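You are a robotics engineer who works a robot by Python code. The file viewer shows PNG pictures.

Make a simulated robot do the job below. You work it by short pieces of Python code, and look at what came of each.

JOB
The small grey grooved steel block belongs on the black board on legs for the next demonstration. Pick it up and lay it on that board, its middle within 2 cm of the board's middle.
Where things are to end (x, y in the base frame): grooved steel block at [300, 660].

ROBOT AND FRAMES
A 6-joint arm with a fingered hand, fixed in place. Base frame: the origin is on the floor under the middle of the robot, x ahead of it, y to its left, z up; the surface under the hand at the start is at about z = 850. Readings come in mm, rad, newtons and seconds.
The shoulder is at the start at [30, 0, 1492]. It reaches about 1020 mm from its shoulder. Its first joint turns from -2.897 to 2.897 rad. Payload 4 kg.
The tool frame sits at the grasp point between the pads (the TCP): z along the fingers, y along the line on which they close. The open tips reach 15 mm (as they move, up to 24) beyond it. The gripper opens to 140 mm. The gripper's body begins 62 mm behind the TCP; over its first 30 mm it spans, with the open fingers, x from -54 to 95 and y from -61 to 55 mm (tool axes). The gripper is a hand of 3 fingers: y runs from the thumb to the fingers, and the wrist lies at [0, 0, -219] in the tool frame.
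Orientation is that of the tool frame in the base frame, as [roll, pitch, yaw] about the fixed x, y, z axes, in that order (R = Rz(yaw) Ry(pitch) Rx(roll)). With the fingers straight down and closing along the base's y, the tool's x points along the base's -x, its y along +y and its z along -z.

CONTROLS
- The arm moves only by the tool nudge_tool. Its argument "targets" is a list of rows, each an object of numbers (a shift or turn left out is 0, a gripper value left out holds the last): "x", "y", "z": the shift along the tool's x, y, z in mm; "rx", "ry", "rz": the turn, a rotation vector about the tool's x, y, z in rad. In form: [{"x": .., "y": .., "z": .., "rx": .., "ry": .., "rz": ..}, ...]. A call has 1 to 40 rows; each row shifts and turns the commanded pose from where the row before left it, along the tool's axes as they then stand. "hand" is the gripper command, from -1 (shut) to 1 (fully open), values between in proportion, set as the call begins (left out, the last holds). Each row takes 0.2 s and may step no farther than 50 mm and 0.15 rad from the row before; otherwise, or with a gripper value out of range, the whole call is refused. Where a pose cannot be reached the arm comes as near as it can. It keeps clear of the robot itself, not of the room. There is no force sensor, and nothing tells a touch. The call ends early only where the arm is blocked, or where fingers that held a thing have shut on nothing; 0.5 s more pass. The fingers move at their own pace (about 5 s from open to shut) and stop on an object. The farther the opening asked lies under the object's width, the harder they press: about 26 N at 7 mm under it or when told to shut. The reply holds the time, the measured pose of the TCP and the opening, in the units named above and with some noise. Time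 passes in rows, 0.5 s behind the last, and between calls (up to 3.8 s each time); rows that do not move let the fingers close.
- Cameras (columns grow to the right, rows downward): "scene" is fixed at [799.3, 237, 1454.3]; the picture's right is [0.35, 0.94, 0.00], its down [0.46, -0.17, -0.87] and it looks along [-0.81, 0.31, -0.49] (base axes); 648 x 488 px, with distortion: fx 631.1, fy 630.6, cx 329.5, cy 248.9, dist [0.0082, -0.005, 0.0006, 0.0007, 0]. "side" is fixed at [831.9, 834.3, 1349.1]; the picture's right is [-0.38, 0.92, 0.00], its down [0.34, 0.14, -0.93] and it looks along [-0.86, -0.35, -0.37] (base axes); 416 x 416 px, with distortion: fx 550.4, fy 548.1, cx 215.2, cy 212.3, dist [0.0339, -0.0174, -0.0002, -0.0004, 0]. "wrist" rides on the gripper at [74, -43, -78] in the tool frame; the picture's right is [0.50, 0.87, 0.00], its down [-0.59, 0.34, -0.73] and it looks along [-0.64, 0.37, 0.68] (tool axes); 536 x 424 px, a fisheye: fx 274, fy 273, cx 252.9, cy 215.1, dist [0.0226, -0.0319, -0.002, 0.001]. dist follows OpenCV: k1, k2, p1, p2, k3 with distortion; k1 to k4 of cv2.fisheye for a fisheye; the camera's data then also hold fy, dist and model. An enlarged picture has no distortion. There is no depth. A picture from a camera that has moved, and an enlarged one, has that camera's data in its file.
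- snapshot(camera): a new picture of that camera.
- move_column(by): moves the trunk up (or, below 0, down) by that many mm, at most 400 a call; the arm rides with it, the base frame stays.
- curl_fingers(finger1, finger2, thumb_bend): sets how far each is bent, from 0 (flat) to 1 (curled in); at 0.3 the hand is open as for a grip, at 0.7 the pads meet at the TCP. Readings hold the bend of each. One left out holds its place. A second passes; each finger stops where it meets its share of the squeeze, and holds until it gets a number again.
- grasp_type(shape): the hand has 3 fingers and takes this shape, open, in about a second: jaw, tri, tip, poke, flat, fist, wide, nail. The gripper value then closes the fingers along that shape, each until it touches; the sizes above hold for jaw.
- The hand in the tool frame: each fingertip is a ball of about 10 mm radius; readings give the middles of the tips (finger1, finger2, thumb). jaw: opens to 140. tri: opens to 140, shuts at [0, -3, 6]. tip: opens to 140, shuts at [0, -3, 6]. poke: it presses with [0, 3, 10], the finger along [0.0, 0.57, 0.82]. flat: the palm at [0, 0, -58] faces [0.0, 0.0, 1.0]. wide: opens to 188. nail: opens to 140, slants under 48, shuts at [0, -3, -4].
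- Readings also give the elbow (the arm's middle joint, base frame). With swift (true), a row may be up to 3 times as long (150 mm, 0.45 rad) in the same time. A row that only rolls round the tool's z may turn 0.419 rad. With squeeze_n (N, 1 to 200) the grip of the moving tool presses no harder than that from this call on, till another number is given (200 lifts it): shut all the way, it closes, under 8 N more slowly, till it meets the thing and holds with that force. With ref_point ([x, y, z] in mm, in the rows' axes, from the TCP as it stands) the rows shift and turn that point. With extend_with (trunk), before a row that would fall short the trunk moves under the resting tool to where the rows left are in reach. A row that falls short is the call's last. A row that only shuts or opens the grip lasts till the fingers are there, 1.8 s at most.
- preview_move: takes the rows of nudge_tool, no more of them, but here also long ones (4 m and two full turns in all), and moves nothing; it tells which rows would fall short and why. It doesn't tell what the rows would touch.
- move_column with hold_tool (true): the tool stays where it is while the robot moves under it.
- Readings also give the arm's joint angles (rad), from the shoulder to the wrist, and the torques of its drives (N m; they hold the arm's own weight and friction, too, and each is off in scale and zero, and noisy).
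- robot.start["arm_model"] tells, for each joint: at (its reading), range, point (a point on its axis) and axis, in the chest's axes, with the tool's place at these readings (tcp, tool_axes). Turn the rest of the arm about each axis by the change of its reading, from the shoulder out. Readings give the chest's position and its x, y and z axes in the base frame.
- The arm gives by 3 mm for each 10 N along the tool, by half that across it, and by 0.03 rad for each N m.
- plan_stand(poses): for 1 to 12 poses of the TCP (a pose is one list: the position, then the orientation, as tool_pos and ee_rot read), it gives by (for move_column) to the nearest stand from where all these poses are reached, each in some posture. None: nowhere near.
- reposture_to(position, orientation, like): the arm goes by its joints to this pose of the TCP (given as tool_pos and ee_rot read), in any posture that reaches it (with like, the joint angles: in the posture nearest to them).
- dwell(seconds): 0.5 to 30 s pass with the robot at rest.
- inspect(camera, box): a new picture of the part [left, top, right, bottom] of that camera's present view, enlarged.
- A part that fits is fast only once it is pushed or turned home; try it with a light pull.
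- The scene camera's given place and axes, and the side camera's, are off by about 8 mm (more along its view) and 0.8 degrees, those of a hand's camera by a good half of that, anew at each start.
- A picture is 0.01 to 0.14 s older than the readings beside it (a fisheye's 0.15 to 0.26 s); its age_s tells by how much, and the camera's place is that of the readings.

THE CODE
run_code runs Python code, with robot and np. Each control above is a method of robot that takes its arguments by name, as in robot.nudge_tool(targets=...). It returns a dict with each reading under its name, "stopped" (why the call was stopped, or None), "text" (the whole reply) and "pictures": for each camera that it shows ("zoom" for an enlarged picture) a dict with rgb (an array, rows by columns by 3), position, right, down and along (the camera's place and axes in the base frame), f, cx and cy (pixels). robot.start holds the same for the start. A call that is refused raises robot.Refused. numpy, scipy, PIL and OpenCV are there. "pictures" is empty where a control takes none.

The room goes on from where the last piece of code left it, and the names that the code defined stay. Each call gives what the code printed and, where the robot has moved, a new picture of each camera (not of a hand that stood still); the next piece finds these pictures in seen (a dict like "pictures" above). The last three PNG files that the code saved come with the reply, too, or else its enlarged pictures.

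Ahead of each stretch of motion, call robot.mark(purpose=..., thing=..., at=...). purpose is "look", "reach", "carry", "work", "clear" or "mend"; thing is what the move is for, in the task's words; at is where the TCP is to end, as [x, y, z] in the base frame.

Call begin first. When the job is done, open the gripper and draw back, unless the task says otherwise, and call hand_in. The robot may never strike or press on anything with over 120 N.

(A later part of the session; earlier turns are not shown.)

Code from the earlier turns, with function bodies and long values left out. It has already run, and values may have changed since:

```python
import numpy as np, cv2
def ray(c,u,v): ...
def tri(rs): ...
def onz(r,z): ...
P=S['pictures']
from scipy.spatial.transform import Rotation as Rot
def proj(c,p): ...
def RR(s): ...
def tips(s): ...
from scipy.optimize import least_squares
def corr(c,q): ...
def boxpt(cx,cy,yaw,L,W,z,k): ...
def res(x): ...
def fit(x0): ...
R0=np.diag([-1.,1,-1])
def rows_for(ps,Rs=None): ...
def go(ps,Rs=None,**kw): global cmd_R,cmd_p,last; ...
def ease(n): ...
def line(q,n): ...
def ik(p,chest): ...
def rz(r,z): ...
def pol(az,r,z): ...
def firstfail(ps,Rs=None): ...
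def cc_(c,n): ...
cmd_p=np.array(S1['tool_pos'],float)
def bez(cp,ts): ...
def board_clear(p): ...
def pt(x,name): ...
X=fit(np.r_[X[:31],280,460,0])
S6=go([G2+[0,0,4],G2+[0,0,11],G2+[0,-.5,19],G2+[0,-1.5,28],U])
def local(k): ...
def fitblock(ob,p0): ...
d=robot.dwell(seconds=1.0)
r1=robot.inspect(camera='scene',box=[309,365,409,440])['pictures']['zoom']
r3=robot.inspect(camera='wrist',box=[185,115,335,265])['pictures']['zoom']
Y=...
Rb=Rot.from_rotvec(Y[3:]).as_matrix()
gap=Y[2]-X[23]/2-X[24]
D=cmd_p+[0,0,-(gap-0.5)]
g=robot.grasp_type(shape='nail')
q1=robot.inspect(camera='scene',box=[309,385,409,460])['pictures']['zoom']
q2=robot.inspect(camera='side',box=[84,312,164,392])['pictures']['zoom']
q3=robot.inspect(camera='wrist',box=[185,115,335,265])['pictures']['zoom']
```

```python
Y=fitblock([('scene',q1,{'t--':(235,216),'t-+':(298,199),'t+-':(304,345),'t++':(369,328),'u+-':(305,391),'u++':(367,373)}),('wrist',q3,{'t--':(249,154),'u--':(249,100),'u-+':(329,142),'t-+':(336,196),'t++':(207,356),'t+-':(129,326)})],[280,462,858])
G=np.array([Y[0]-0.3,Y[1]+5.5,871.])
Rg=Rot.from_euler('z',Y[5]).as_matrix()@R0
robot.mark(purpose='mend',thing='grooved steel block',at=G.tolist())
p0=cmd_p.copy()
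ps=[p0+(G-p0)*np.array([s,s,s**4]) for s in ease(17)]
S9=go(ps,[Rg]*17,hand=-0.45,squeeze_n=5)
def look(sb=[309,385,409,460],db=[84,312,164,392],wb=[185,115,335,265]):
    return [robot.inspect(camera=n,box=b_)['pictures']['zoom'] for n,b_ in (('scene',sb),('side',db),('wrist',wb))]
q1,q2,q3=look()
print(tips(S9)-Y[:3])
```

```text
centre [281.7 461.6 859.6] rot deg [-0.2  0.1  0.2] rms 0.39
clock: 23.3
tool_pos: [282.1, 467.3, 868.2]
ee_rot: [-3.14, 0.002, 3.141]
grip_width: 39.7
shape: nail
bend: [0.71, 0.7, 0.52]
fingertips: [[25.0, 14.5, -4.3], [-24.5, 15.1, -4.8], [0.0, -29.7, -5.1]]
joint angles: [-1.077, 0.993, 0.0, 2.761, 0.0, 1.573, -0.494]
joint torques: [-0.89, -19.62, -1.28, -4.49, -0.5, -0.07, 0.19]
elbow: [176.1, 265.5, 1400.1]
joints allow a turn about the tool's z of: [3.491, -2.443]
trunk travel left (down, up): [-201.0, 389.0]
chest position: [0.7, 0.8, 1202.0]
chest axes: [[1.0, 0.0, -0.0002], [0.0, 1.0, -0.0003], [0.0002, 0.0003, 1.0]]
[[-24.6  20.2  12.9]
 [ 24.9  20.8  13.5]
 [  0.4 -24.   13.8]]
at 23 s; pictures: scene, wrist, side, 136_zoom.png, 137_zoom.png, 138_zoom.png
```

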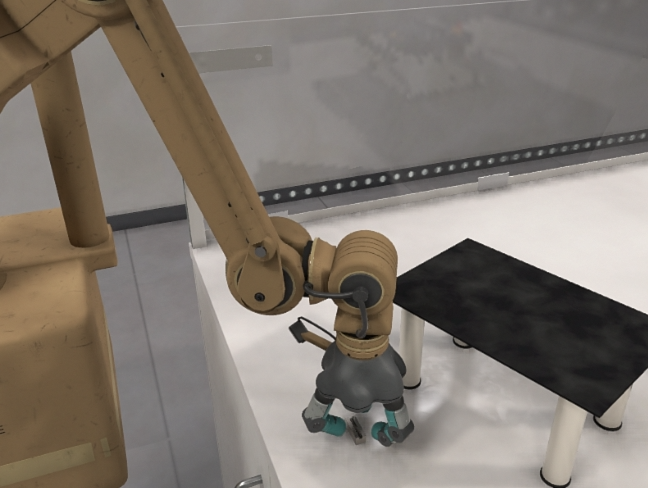

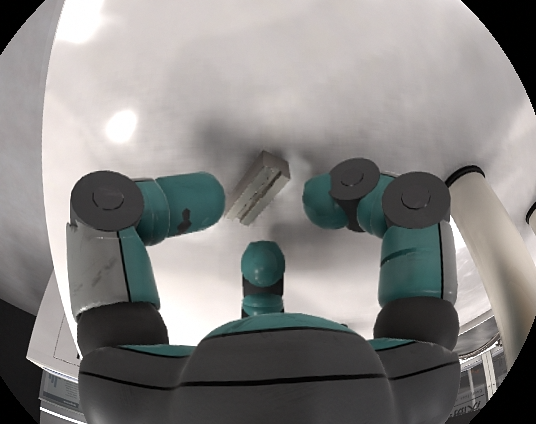

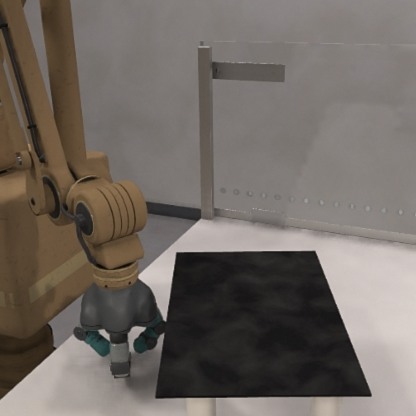

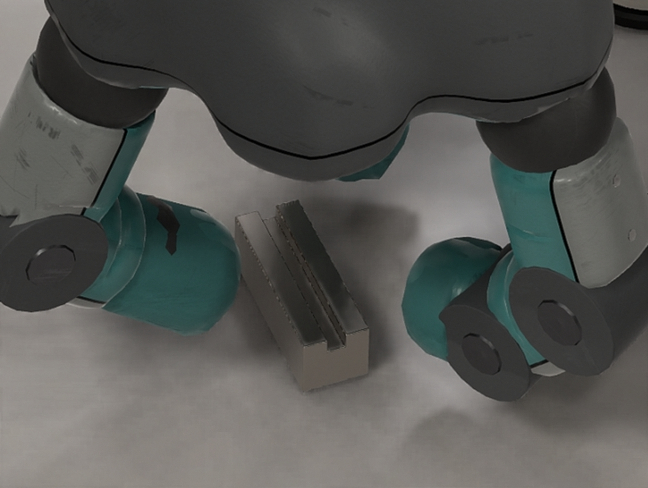

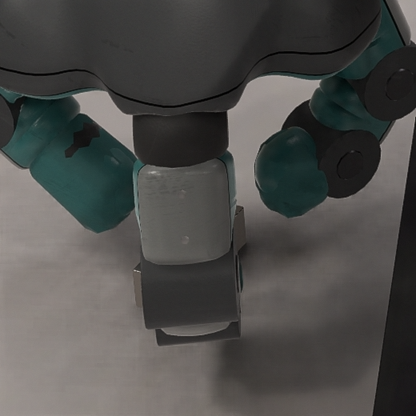

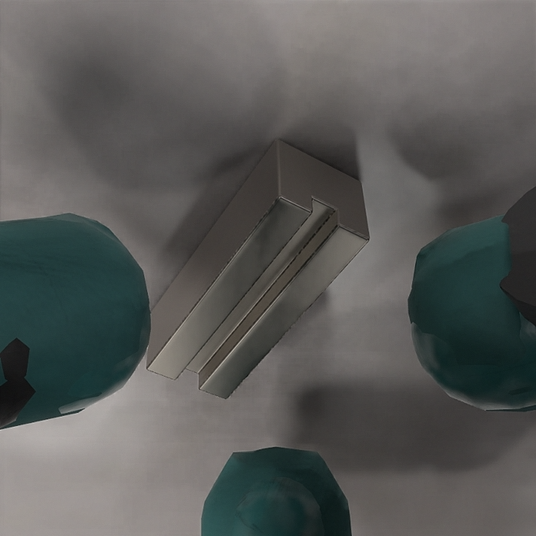

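```python
T=np.array(S9['tool_pos'])
def onplane(r,p,n): o,d=r;return o+d*((p-o)@n)/(d@n)
cs=cc_(q1,'scene')
n=np.array([1.,0,0]);print('thumb knuckle',onplane(ray(cs,52,262),T+12*n,n)-T,'thumb tip corner',onplane(ray(cs,207,333),T+5*n,n)-T)
n=np.array([.5,-.866,0]);print('f2 distal',onplane(ray(cs,478,353),T+11.5*n,n)-T,'rim',onplane(ray(cs,495,401),T+10.5*n,n)-T,'knuckle',onplane(ray(cs,559,322),T+12*n,n)-T)
G2=G+[-0.5,0,-10]
robot.mark(purpose='mend',thing='grooved steel block',at=(T+[-0.5,0,-10]).tolist())
S10=go(line(G2,3))
q1,q2,q3=look()
```

```text
thumb knuckle [ 12.  -59.3  31.6] thumb tip corner [  5.  -26.5  -5.6]
f2 distal [42.9 11.5 12.4] rim [45.4 14.1  1.7] knuckle [57.8 19.5 32. ]
clock: 24.4
tool_pos: [281.9, 466.2, 859.6]
ee_rot: [-3.14, 0.002, 3.141]
grip_width: 39.7
shape: nail
bend: [0.71, 0.7, 0.52]
fingertips: [[25.0, 14.5, -4.3], [-24.5, 15.1, -4.8], [0.0, -29.7, -5.1]]
joint angles: [-1.077, 1.018, 0.0, 2.777, 0.0, 1.573, -0.494]
joint torques: [-0.65, -19.16, -1.87, -4.16, -0.23, -0.01, 0.03]
elbow: [177.4, 273.0, 1393.2]
joints allow a turn about the tool's z of: [3.491, -2.443]
trunk travel left (down, up): [-201.0, 389.0]
chest position: [0.7, 0.8, 1202.0]
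chest axes: [[1.0, 0.0, -0.0002], [0.0, 1.0, -0.0003], [0.0002, 0.0003, 1.0]]
at 24 s; pictures: scene, wrist, side, 141_zoom.png, 142_zoom.png, 143_zoom.png
```

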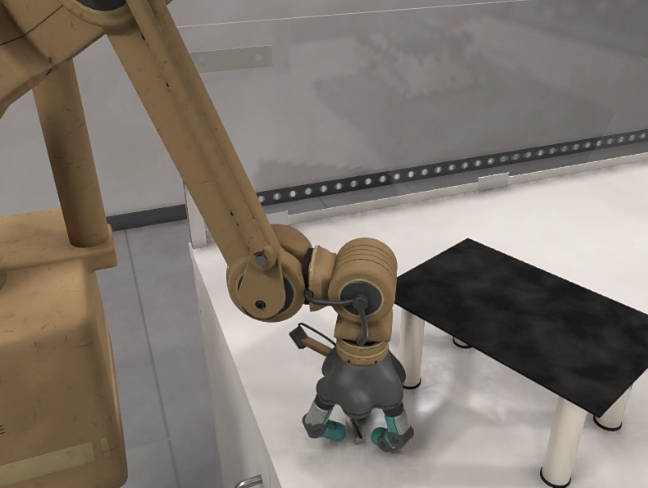

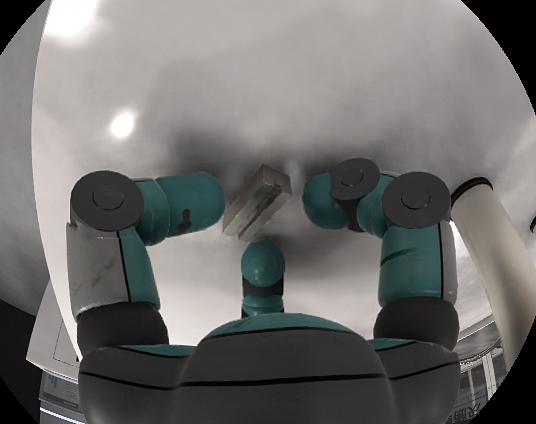

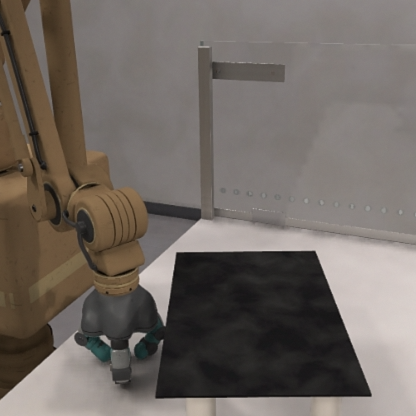

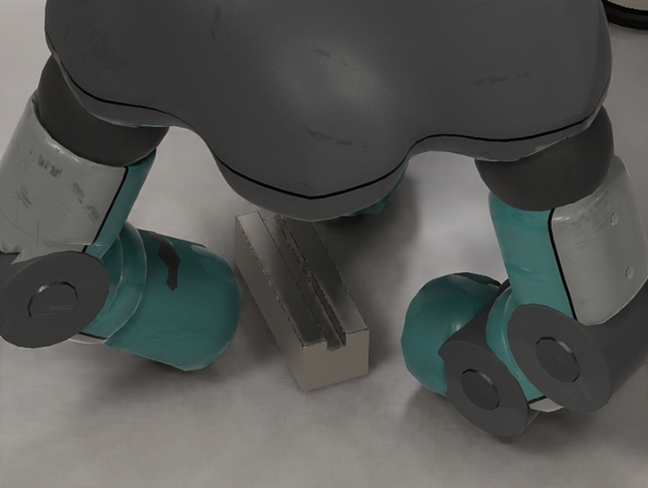

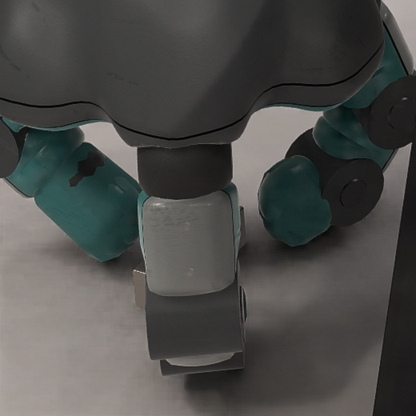

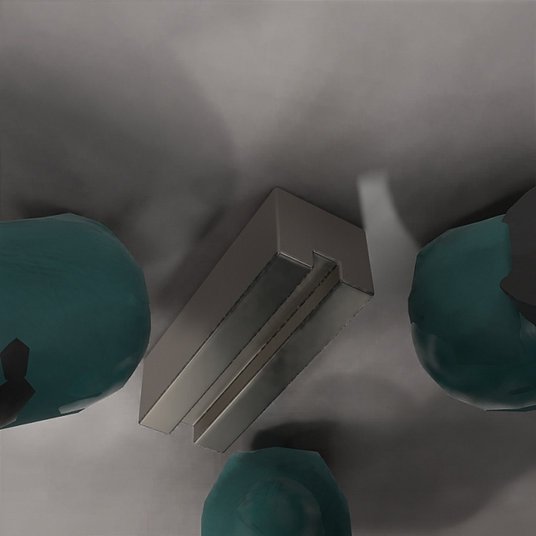

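```python
G3=G2+[0,0,-2.7]
robot.mark(purpose='mend',thing='grooved steel block',at=[281.5,466.5,857])
S11=go([G3])
S12=go([G3],hand=-1,squeeze_n=5)
q1,q2,q3=look()
```

```text
clock: 24.9
tool_pos: [281.4, 465.2, 857.7]
ee_rot: [-3.14, 0.002, 3.141]
grip_width: 39.7
shape: nail
bend: [0.71, 0.7, 0.52]
fingertips: [[25.0, 14.5, -4.3], [-24.5, 15.1, -4.8], [0.0, -29.7, -5.1]]
joint angles: [-1.077, 1.025, 0.0, 2.782, 0.0, 1.573, -0.494]
joint torques: [-0.78, -20.0, -1.74, -4.61, -0.46, 0.09, 0.16]
elbow: [179.1, 276.0, 1391.3]
joints allow a turn about the tool's z of: [3.491, -2.443]
trunk travel left (down, up): [-201.0, 389.0]
chest position: [0.7, 0.8, 1202.0]
chest axes: [[1.0, 0.0, -0.0002], [0.0, 1.0, -0.0004], [0.0002, 0.0004, 1.0]]
clock: 26.5
tool_pos: [281.4, 465.1, 857.8]
ee_rot: [-3.14, 0.002, 3.141]
grip_width: 20.5
shape: nail
bend: [0.75, 0.76, 0.58]
fingertips: [[16.2, 8.2, -4.0], [-17.0, 10.4, -5.1], [-0.3, -21.0, -5.3]]
joint angles: [-1.077, 1.025, 0.0, 2.782, 0.0, 1.573, -0.494]
joint torques: [-1.32, -19.43, -1.74, -4.65, -0.36, 0.01, 0.11]
elbow: [179.1, 276.0, 1391.3]
joints allow a turn about the tool's z of: [3.491, -2.443]
trunk travel left (down, up): [-201.0, 389.0]
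chest position: [0.7, 0.7, 1201.9]
chest axes: [[1.0, 0.0, -0.0002], [0.0, 1.0, -0.0003], [0.0002, 0.0003, 1.0]]
at 27 s; pictures: scene, wrist, side, 147_zoom.png, 148_zoom.png, 149_zoom.png
```

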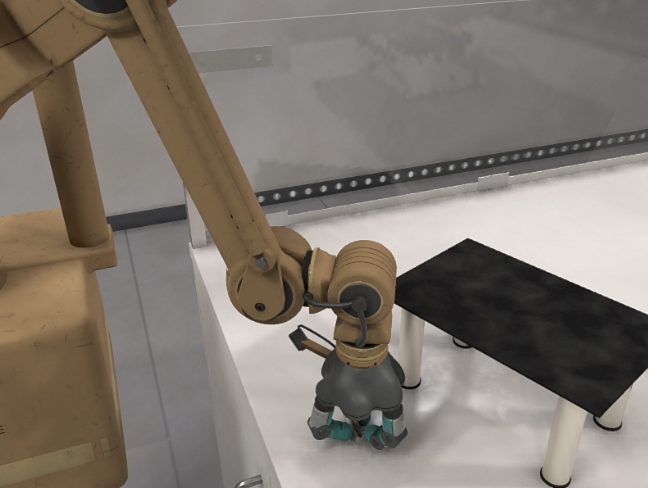

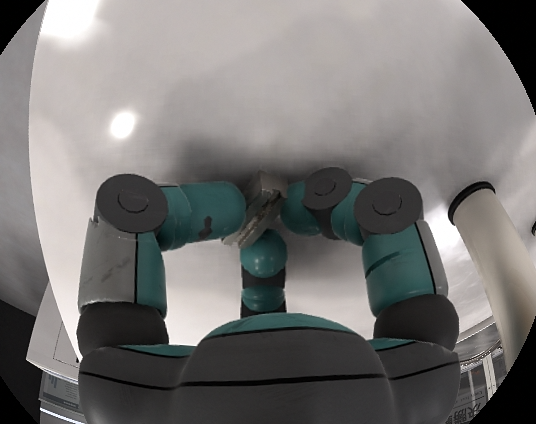

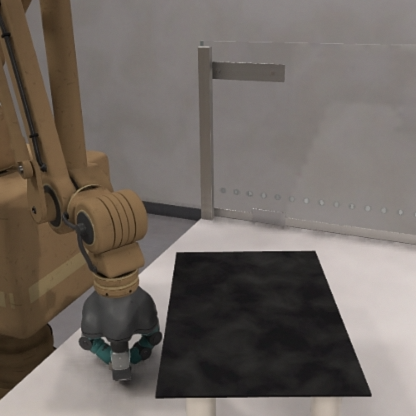

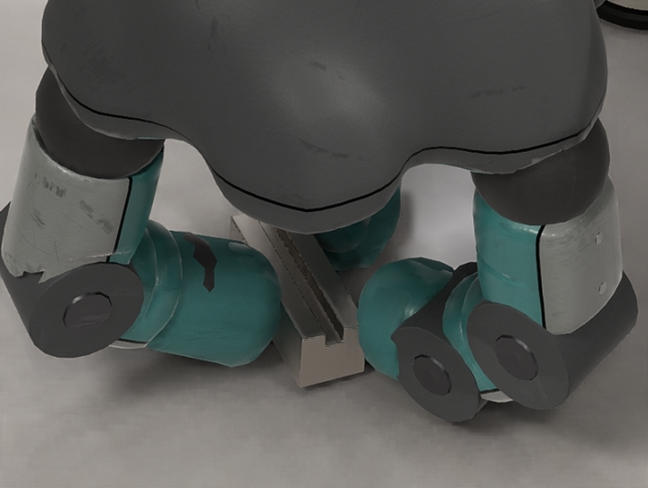

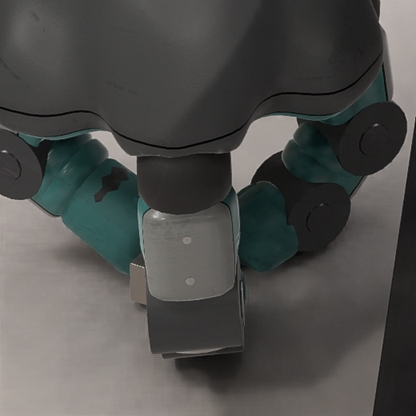

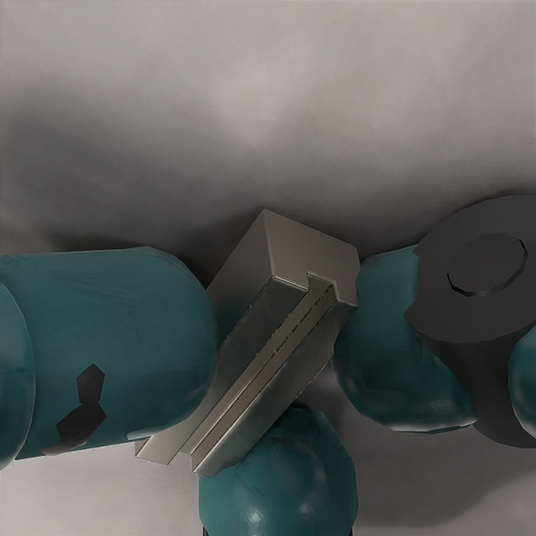

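```python
U=G3+[0,0,40]
robot.mark(purpose='carry',thing='grooved steel block',at=[281.5,466,897])
S13=go([G3+[0,0,8*i] for i in range(1,6)])
q1,q2,q3=look([309,355,409,430],[80,287,160,367])
```

```text
clock: 28.0
tool_pos: [281.7, 464.7, 898.0]
ee_rot: [-3.14, 0.002, 3.141]
grip_width: 19.8
shape: nail
bend: [0.75, 0.75, 0.58]
fingertips: [[16.0, 8.8, -2.5], [-17.0, 10.4, -5.1], [0.0, -20.6, -3.6]]
joint angles: [-1.075, 0.92, 0.0, 2.714, 0.0, 1.573, -0.496]
joint torques: [-0.9, -18.73, -1.63, -4.94, -0.39, 0.08, 0.3]
elbow: [163.8, 252.2, 1422.1]
joints allow a turn about the tool's z of: [3.491, -2.443]
trunk travel left (down, up): [-201.0, 389.0]
chest position: [0.7, 0.8, 1202.0]
chest axes: [[1.0, 0.0, -0.0002], [0.0, 1.0, -0.0003], [0.0002, 0.0003, 1.0]]
at 28 s; pictures: scene, wrist, side, 152_zoom.png, 153_zoom.png, 154_zoom.png
```

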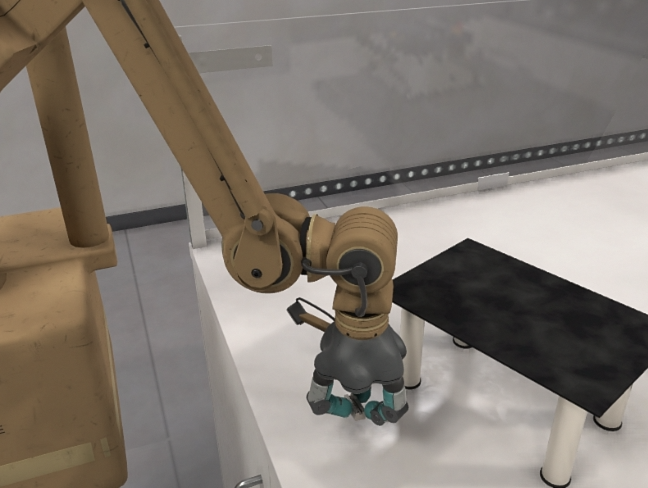

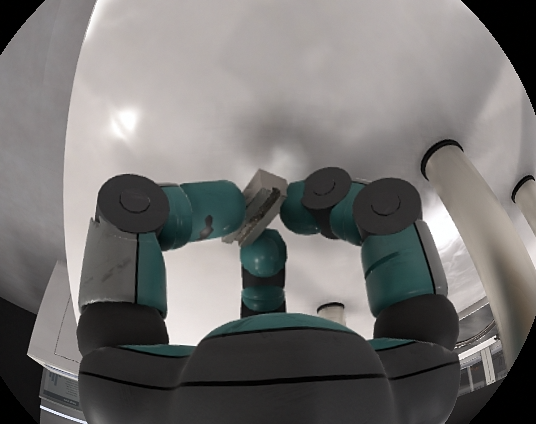

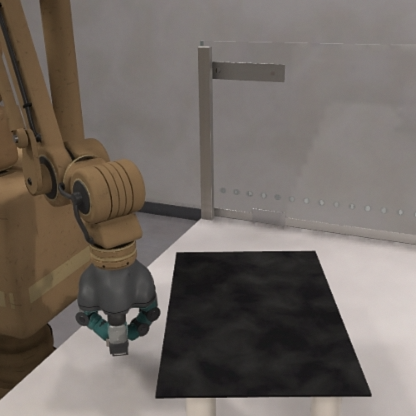

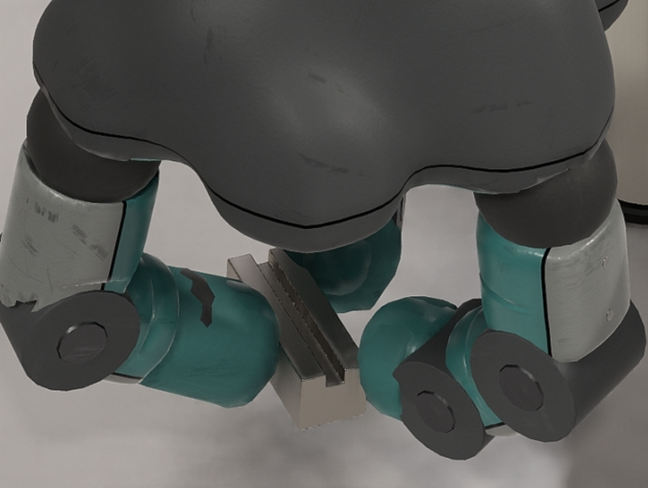

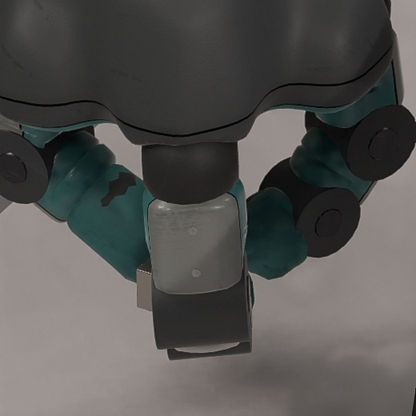

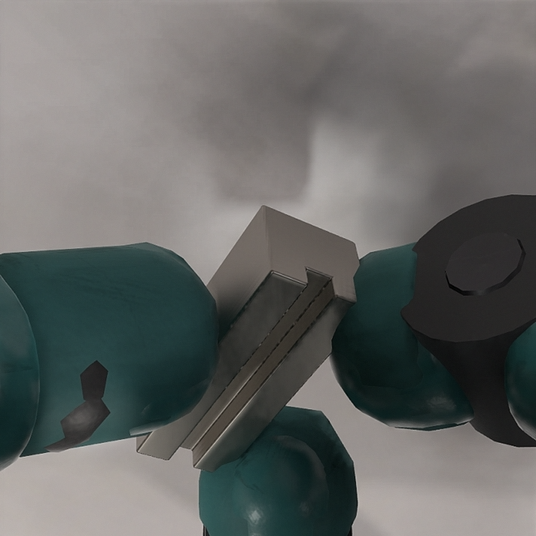

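```python
Y=fitblock([('scene',q1,{'t--':(228,259),'t+-':(301,380),'u+-':(302,430),'u++':(366,412)}),('wrist',q3,{'t--':(271,269),'u--':(263,204),'u-+':(355,242),'t++':(213,472),'t+-':(135,451)})],[280,462,898])
off=Y[:3]-np.array(S13['tool_pos']);print('block - tcp',off,'cmd-meas',cmd_p-np.array(S13['tool_pos']))
E=np.array([300.5-off[0],663-off[1],1024.])
def board_clear(p):
    cx,cy,yaw,L,W,z=X[25:31];d=np.array(p[:2])-[cx,cy]
    q=np.abs([d[0]*np.cos(yaw)+d[1]*np.sin(yaw),-d[0]*np.sin(yaw)+d[1]*np.cos(yaw)])-[L/2,W/2]
    dh=np.linalg.norm(np.maximum(q,0))
    hs=np.arange(-8,260,3.);rad=np.interp(hs,[-8,5,20,85,100,112,175,200,260],[35,52,60,57,46,35,37,48,48])
    return float(np.min(np.hypot(np.maximum(dh-rad,0),np.maximum(np.abs(p[2]+hs-(z-2))-2,0))))
ps=bez([cmd_p,[300,450,1030],[300,450,1095],[E[0],E[1]-10,1085],E],ease(22))
cl=[round(board_clear(p)) for p in ps];print(cl);ff=firstfail(ps);print(ff)
if ff[0] is None and min(cl[:17])>=18:
    robot.mark(purpose='carry',thing='grooved steel block',at=E.tolist())
    S14=go(ps)
    B=np.array(S14['tool_pos'])+off
    u1=proj(cc_(P['scene'],'scene'),B).round().astype(int).tolist();u2=proj(cc_(P['side'],'side'),B).round().astype(int).tolist()
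    sb=[u1[0]-60,u1[1]-45,u1[0]+60,u1[1]+45];db=[u2[0]-50,u2[1]-50,u2[0]+50,u2[1]+50]
    q1,q2,q3=look(sb,db)
```

```text
centre [281.7 459.8 899.5] rot deg [-1.6 -2.   1.3] rms 0.57
block - tcp [ 0.  -4.9  1.5] cmd-meas [-0.8  2.4  0.3]
[25, 23, 24, 25, 27, 26, 28, 33, 40, 43, 48, 54, 56, 55, 51, 44, 37, 29, 22, 17, 13, 12]
(None, 'every row is in reach')
clock: 33.0
tool_pos: [301.6, 667.4, 1021.3]
ee_rot: [-3.14, 0.002, 3.141]
grip_width: 20.0
shape: nail
bend: [0.75, 0.75, 0.59]
fingertips: [[16.0, 8.8, -2.5], [-17.0, 10.4, -5.1], [0.3, -20.9, -5.1]]
joint angles: [-1.185, 1.047, 0.0, 2.011, 0.0, 1.573, -0.386]
joint torques: [-1.22, -24.72, -1.13, -9.5, -0.37, 0.02, 0.22]
elbow: [149.1, 291.2, 1385.9]
joints allow a turn about the tool's z of: [3.316, -2.618]
trunk travel left (down, up): [-201.0, 389.0]
chest position: [0.7, 0.8, 1202.0]
chest axes: [[1.0, 0.0, -0.0002], [0.0, 1.0, -0.0004], [0.0002, 0.0004, 1.0]]
at 33 s; pictures: scene, wrist, side, 158_zoom.png, 159_zoom.png, 160_zoom.png
```

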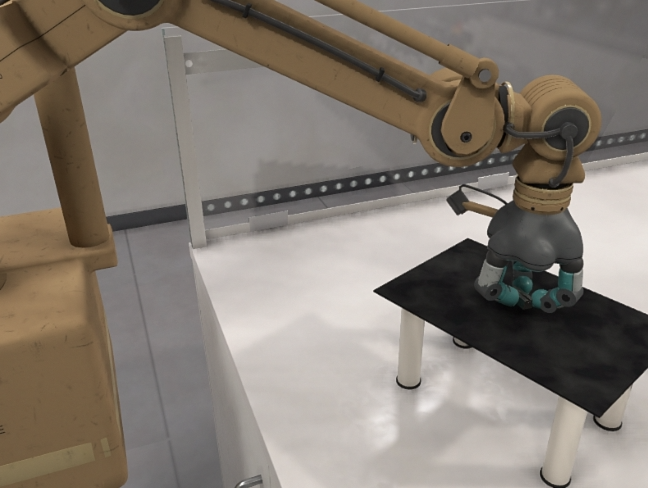

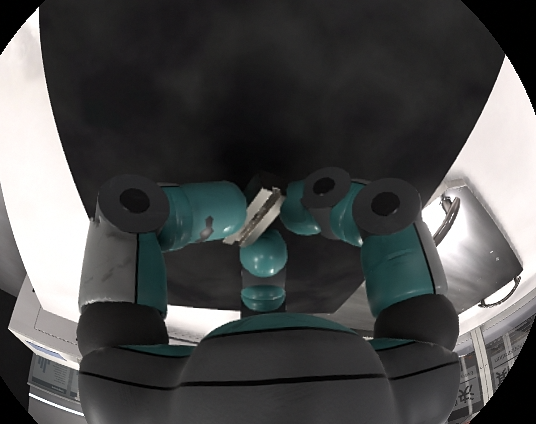

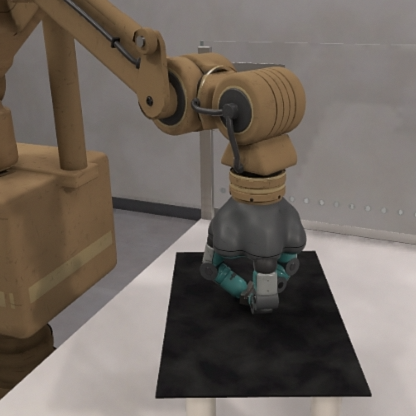

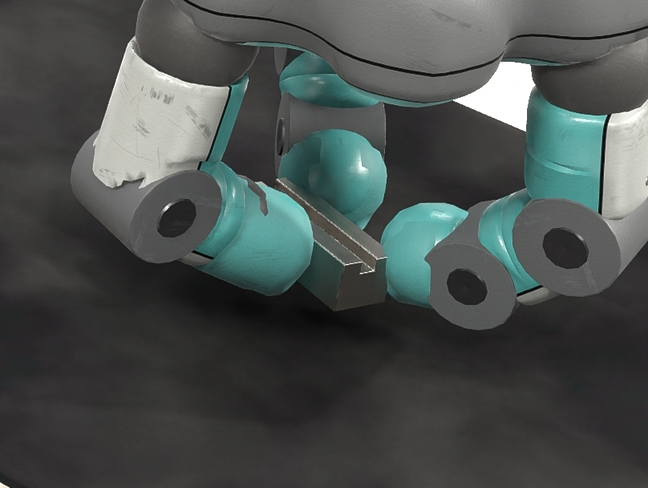

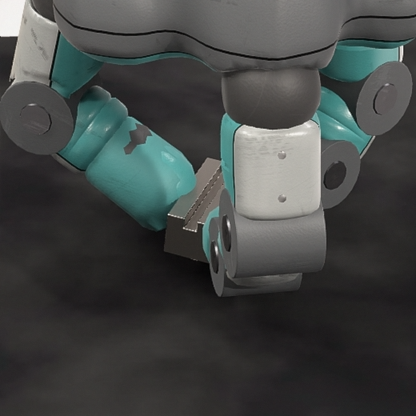

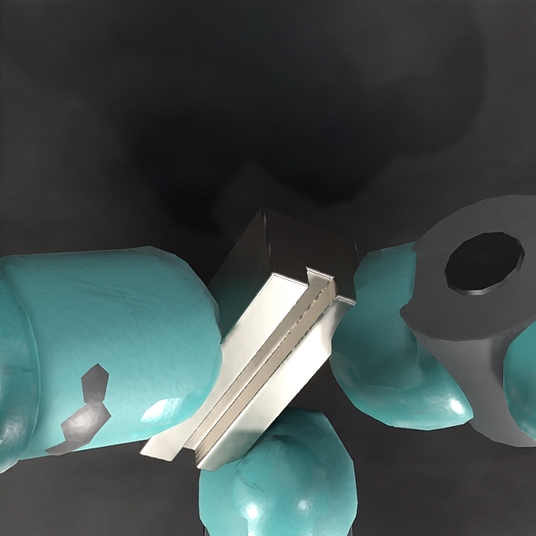

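```python
Y=fitblock([('scene',q1,{'t--':(274,180),'t+-':(344,265),'t++':(387,257),'u+-':(335,311),'u++':(382,301)}),('side',q2,{'t+-':(167,214),'u+-':(164,251),'t--':(208,157)}),('wrist',q3,{'t--':(272,272),'u--':(264,207),'u-+':(355,243),'t++':(213,471),'t+-':(139,452),'t-+':(356,302)})],[300,662,1022])
gap=Y[2]-X[23]/2-X[30];print(gap)
D=cmd_p+[0,0,-min(gap,13.5)]
robot.mark(purpose='carry',thing='grooved steel block',at=[float(D[0]),float(D[1]),1009.5])
S15=go(line(D,4))
q1,q2,q3=look(sb,db)
```

```text
centre [ 302.   661.2 1023.3] rot deg [-6.2 -1.1 -0.7] rms 1.1
13.218590639695208
clock: 34.3
tool_pos: [301.9, 667.0, 1010.1]
ee_rot: [3.141, 0.0, 3.141]
grip_width: 20.0
shape: nail
bend: [0.75, 0.75, 0.59]
fingertips: [[16.0, 8.8, -2.5], [-17.0, 10.4, -5.1], [-0.1, -20.2, -4.9]]
joint angles: [-1.183, 1.066, 0.0, 2.028, 0.002, 1.571, -0.387]
joint torques: [-0.51, -23.99, -1.77, -8.77, -0.5, 0.27, 0.09]
elbow: [150.1, 295.5, 1381.9]
joints allow a turn about the tool's z of: [3.316, -2.618]
trunk travel left (down, up): [-201.0, 389.0]
chest position: [0.5, 0.6, 1202.0]
chest axes: [[1.0, 0.0, 0.0], [0.0, 1.0, -0.0001], [0.0, 0.0001, 1.0]]
at 34 s; pictures: scene, wrist, side, 163_zoom.png, 164_zoom.png, 165_zoom.png
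```

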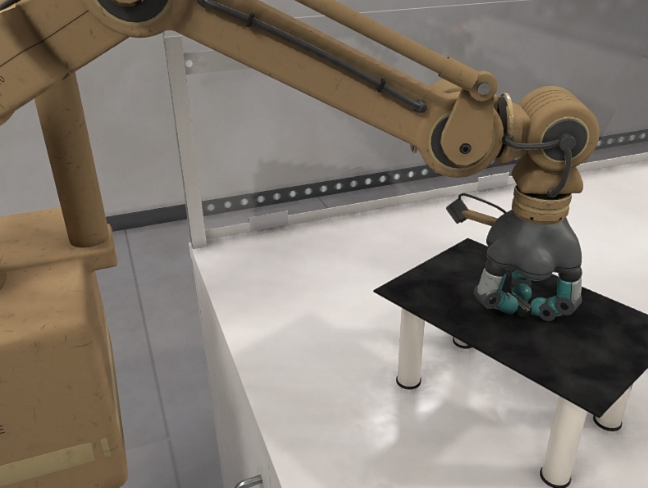

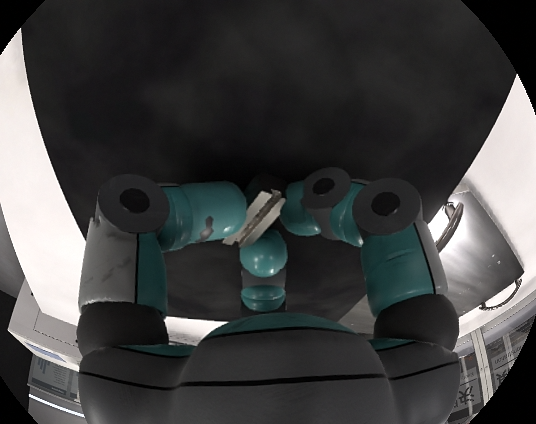

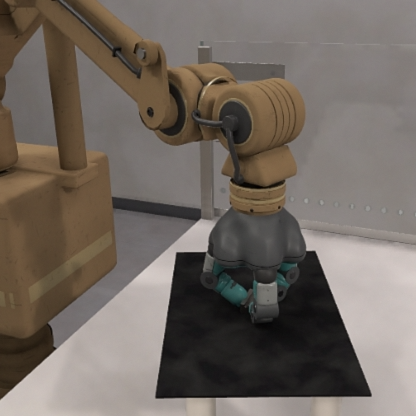

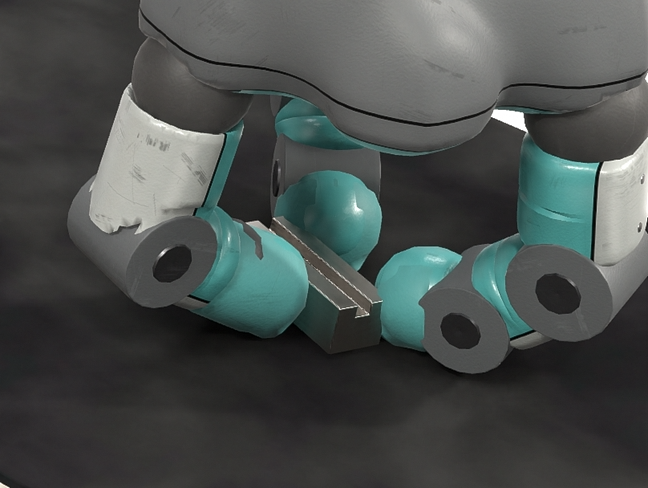

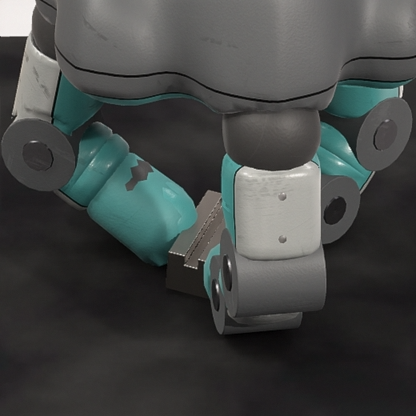

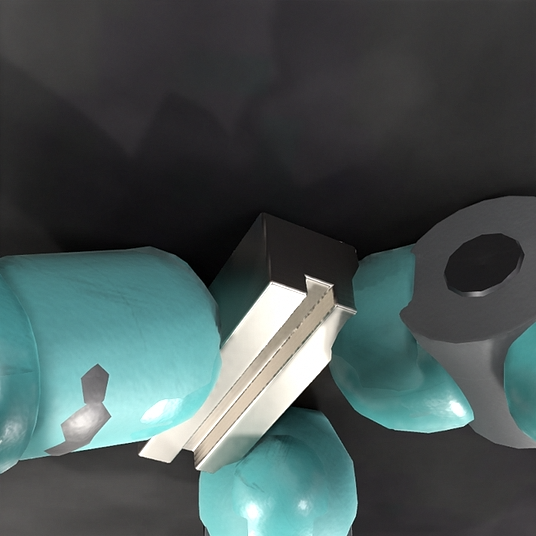

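```python
Up=cmd_p+[-10,-25,110]
robot.mark(purpose='clear',thing='grooved steel block',at=Up.tolist())
p0=cmd_p.copy()
S16=go([p0,p0,p0+[0,0,.5],p0+[0,0,1.5],p0+[0,0,5],p0+[0,0,13],p0+[0,0,24]],hand=-0.4)
ps=line(Up,12);ff=firstfail(ps);print(ff)
if ff[0] is None: S17=go(ps,hand=1)
q1,q2,q3=look(sb,db,[200,60,320,180])
```

```text
clock: 37.2
tool_pos: [301.9, 666.9, 1033.7]
ee_rot: [-3.14, 0.002, 3.141]
grip_width: 42.3
shape: nail
bend: [0.69, 0.69, 0.51]
fingertips: [[27.0, 16.2, -5.6], [-26.8, 15.8, -4.2], [-0.2, -31.2, -5.1]]
joint angles: [-1.183, 1.035, 0.0, 1.984, 0.0, 1.573, -0.387]
joint torques: [-0.63, -24.45, -1.36, -8.92, -0.37, -0.01, 0.04]
elbow: [145.9, 291.4, 1388.0]
joints allow a turn about the tool's z of: [3.316, -2.618]
trunk travel left (down, up): [-201.0, 389.0]
chest position: [0.7, 0.9, 1202.0]
chest axes: [[1.0, 0.0, -0.0002], [0.0, 1.0, -0.0004], [0.0002, 0.0004, 1.0]]
(None, 'every row is in reach')
clock: 39.9
tool_pos: [290.3, 641.4, 1118.5]
ee_rot: [-3.14, 0.002, 3.141]
grip_width: 138.9
shape: nail
bend: [0.3, 0.3, 0.3]
fingertips: [[69.2, 40.3, 4.7], [-68.4, 40.1, 4.7], [0.0, -80.8, 6.4]]
joint angles: [-1.185, 0.85, 0.0, 1.885, 0.0, 1.573, -0.386]
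joint torques: [-0.96, -21.6, -1.39, -9.08, -0.45, -0.01, 0.12]
elbow: [129.3, 254.1, 1441.8]
joints allow a turn about the tool's z of: [3.316, -2.618]
trunk travel left (down, up): [-201.0, 389.0]
chest position: [0.6, 0.7, 1202.0]
chest axes: [[1.0, 0.0, -0.0001], [0.0, 1.0, -0.0003], [0.0001, 0.0003, 1.0]]
at 40 s; pictures: scene, wrist, side, 170_zoom.png, 171_zoom.png, 172_zoom.png
```

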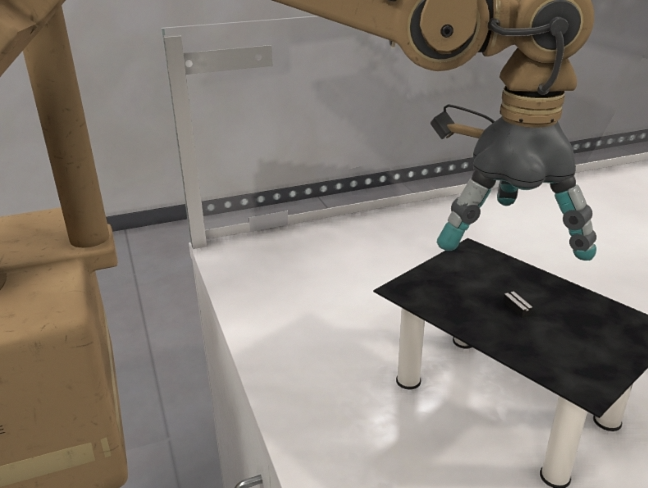

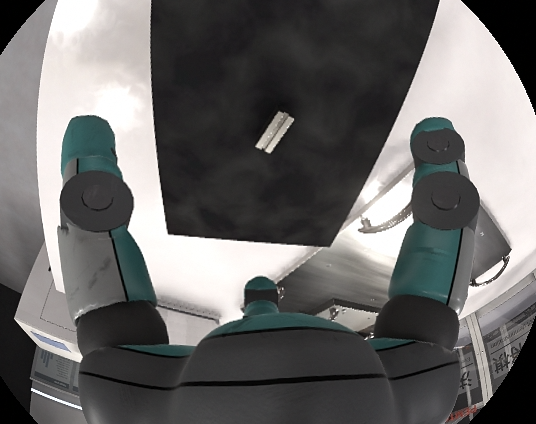

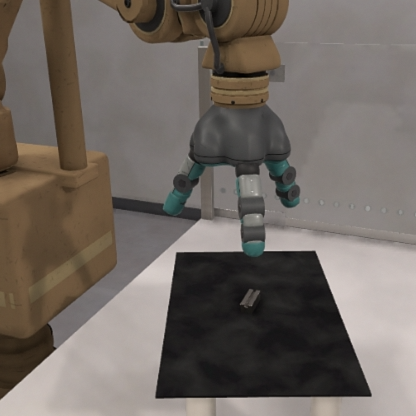

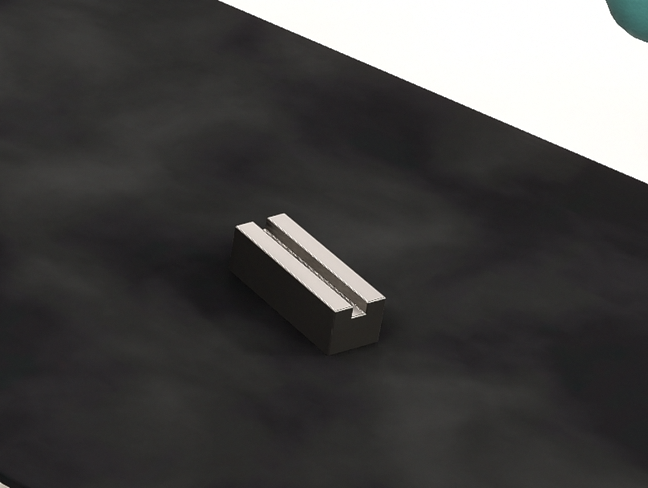

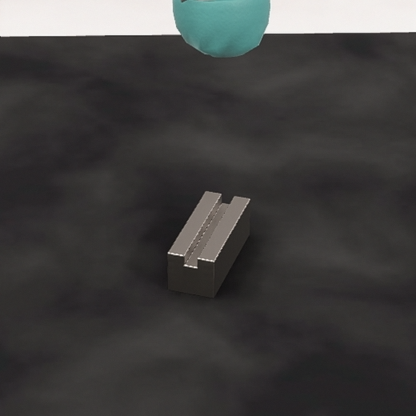

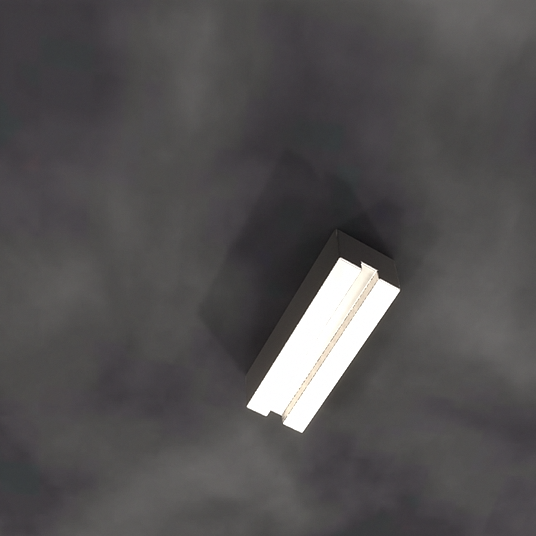

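```python
Y=fitblock([('scene',q1,{'t--':(235,226),'t-+':(284,213),'t+-':(335,311),'t++':(386,297)}),('side',q2,{'t+-':(168,253),'t++':(214,261),'t--':(206,191),'t-+':(250,198)}),('wrist',q3,{'t--':(340,257),'t-+':(400,289),'t++':(301,433),'t+-':(247,406)})],[300,662,1010])
print('from board middle',np.linalg.norm(Y[:2]-X[25:27]).round(1),'from [300,660]',np.linalg.norm(Y[:2]-[300,660]).round(1))
```

```text
centre [ 301.3  661.4 1012. ] rot deg [ 0.6 -0.2  1.9] rms 0.76
from board middle 4.3 from [300,660] 1.9
at 40 s; pictures: none, as the robot has not moved
```

Request:
hand_in()

```text
Handed in.
```

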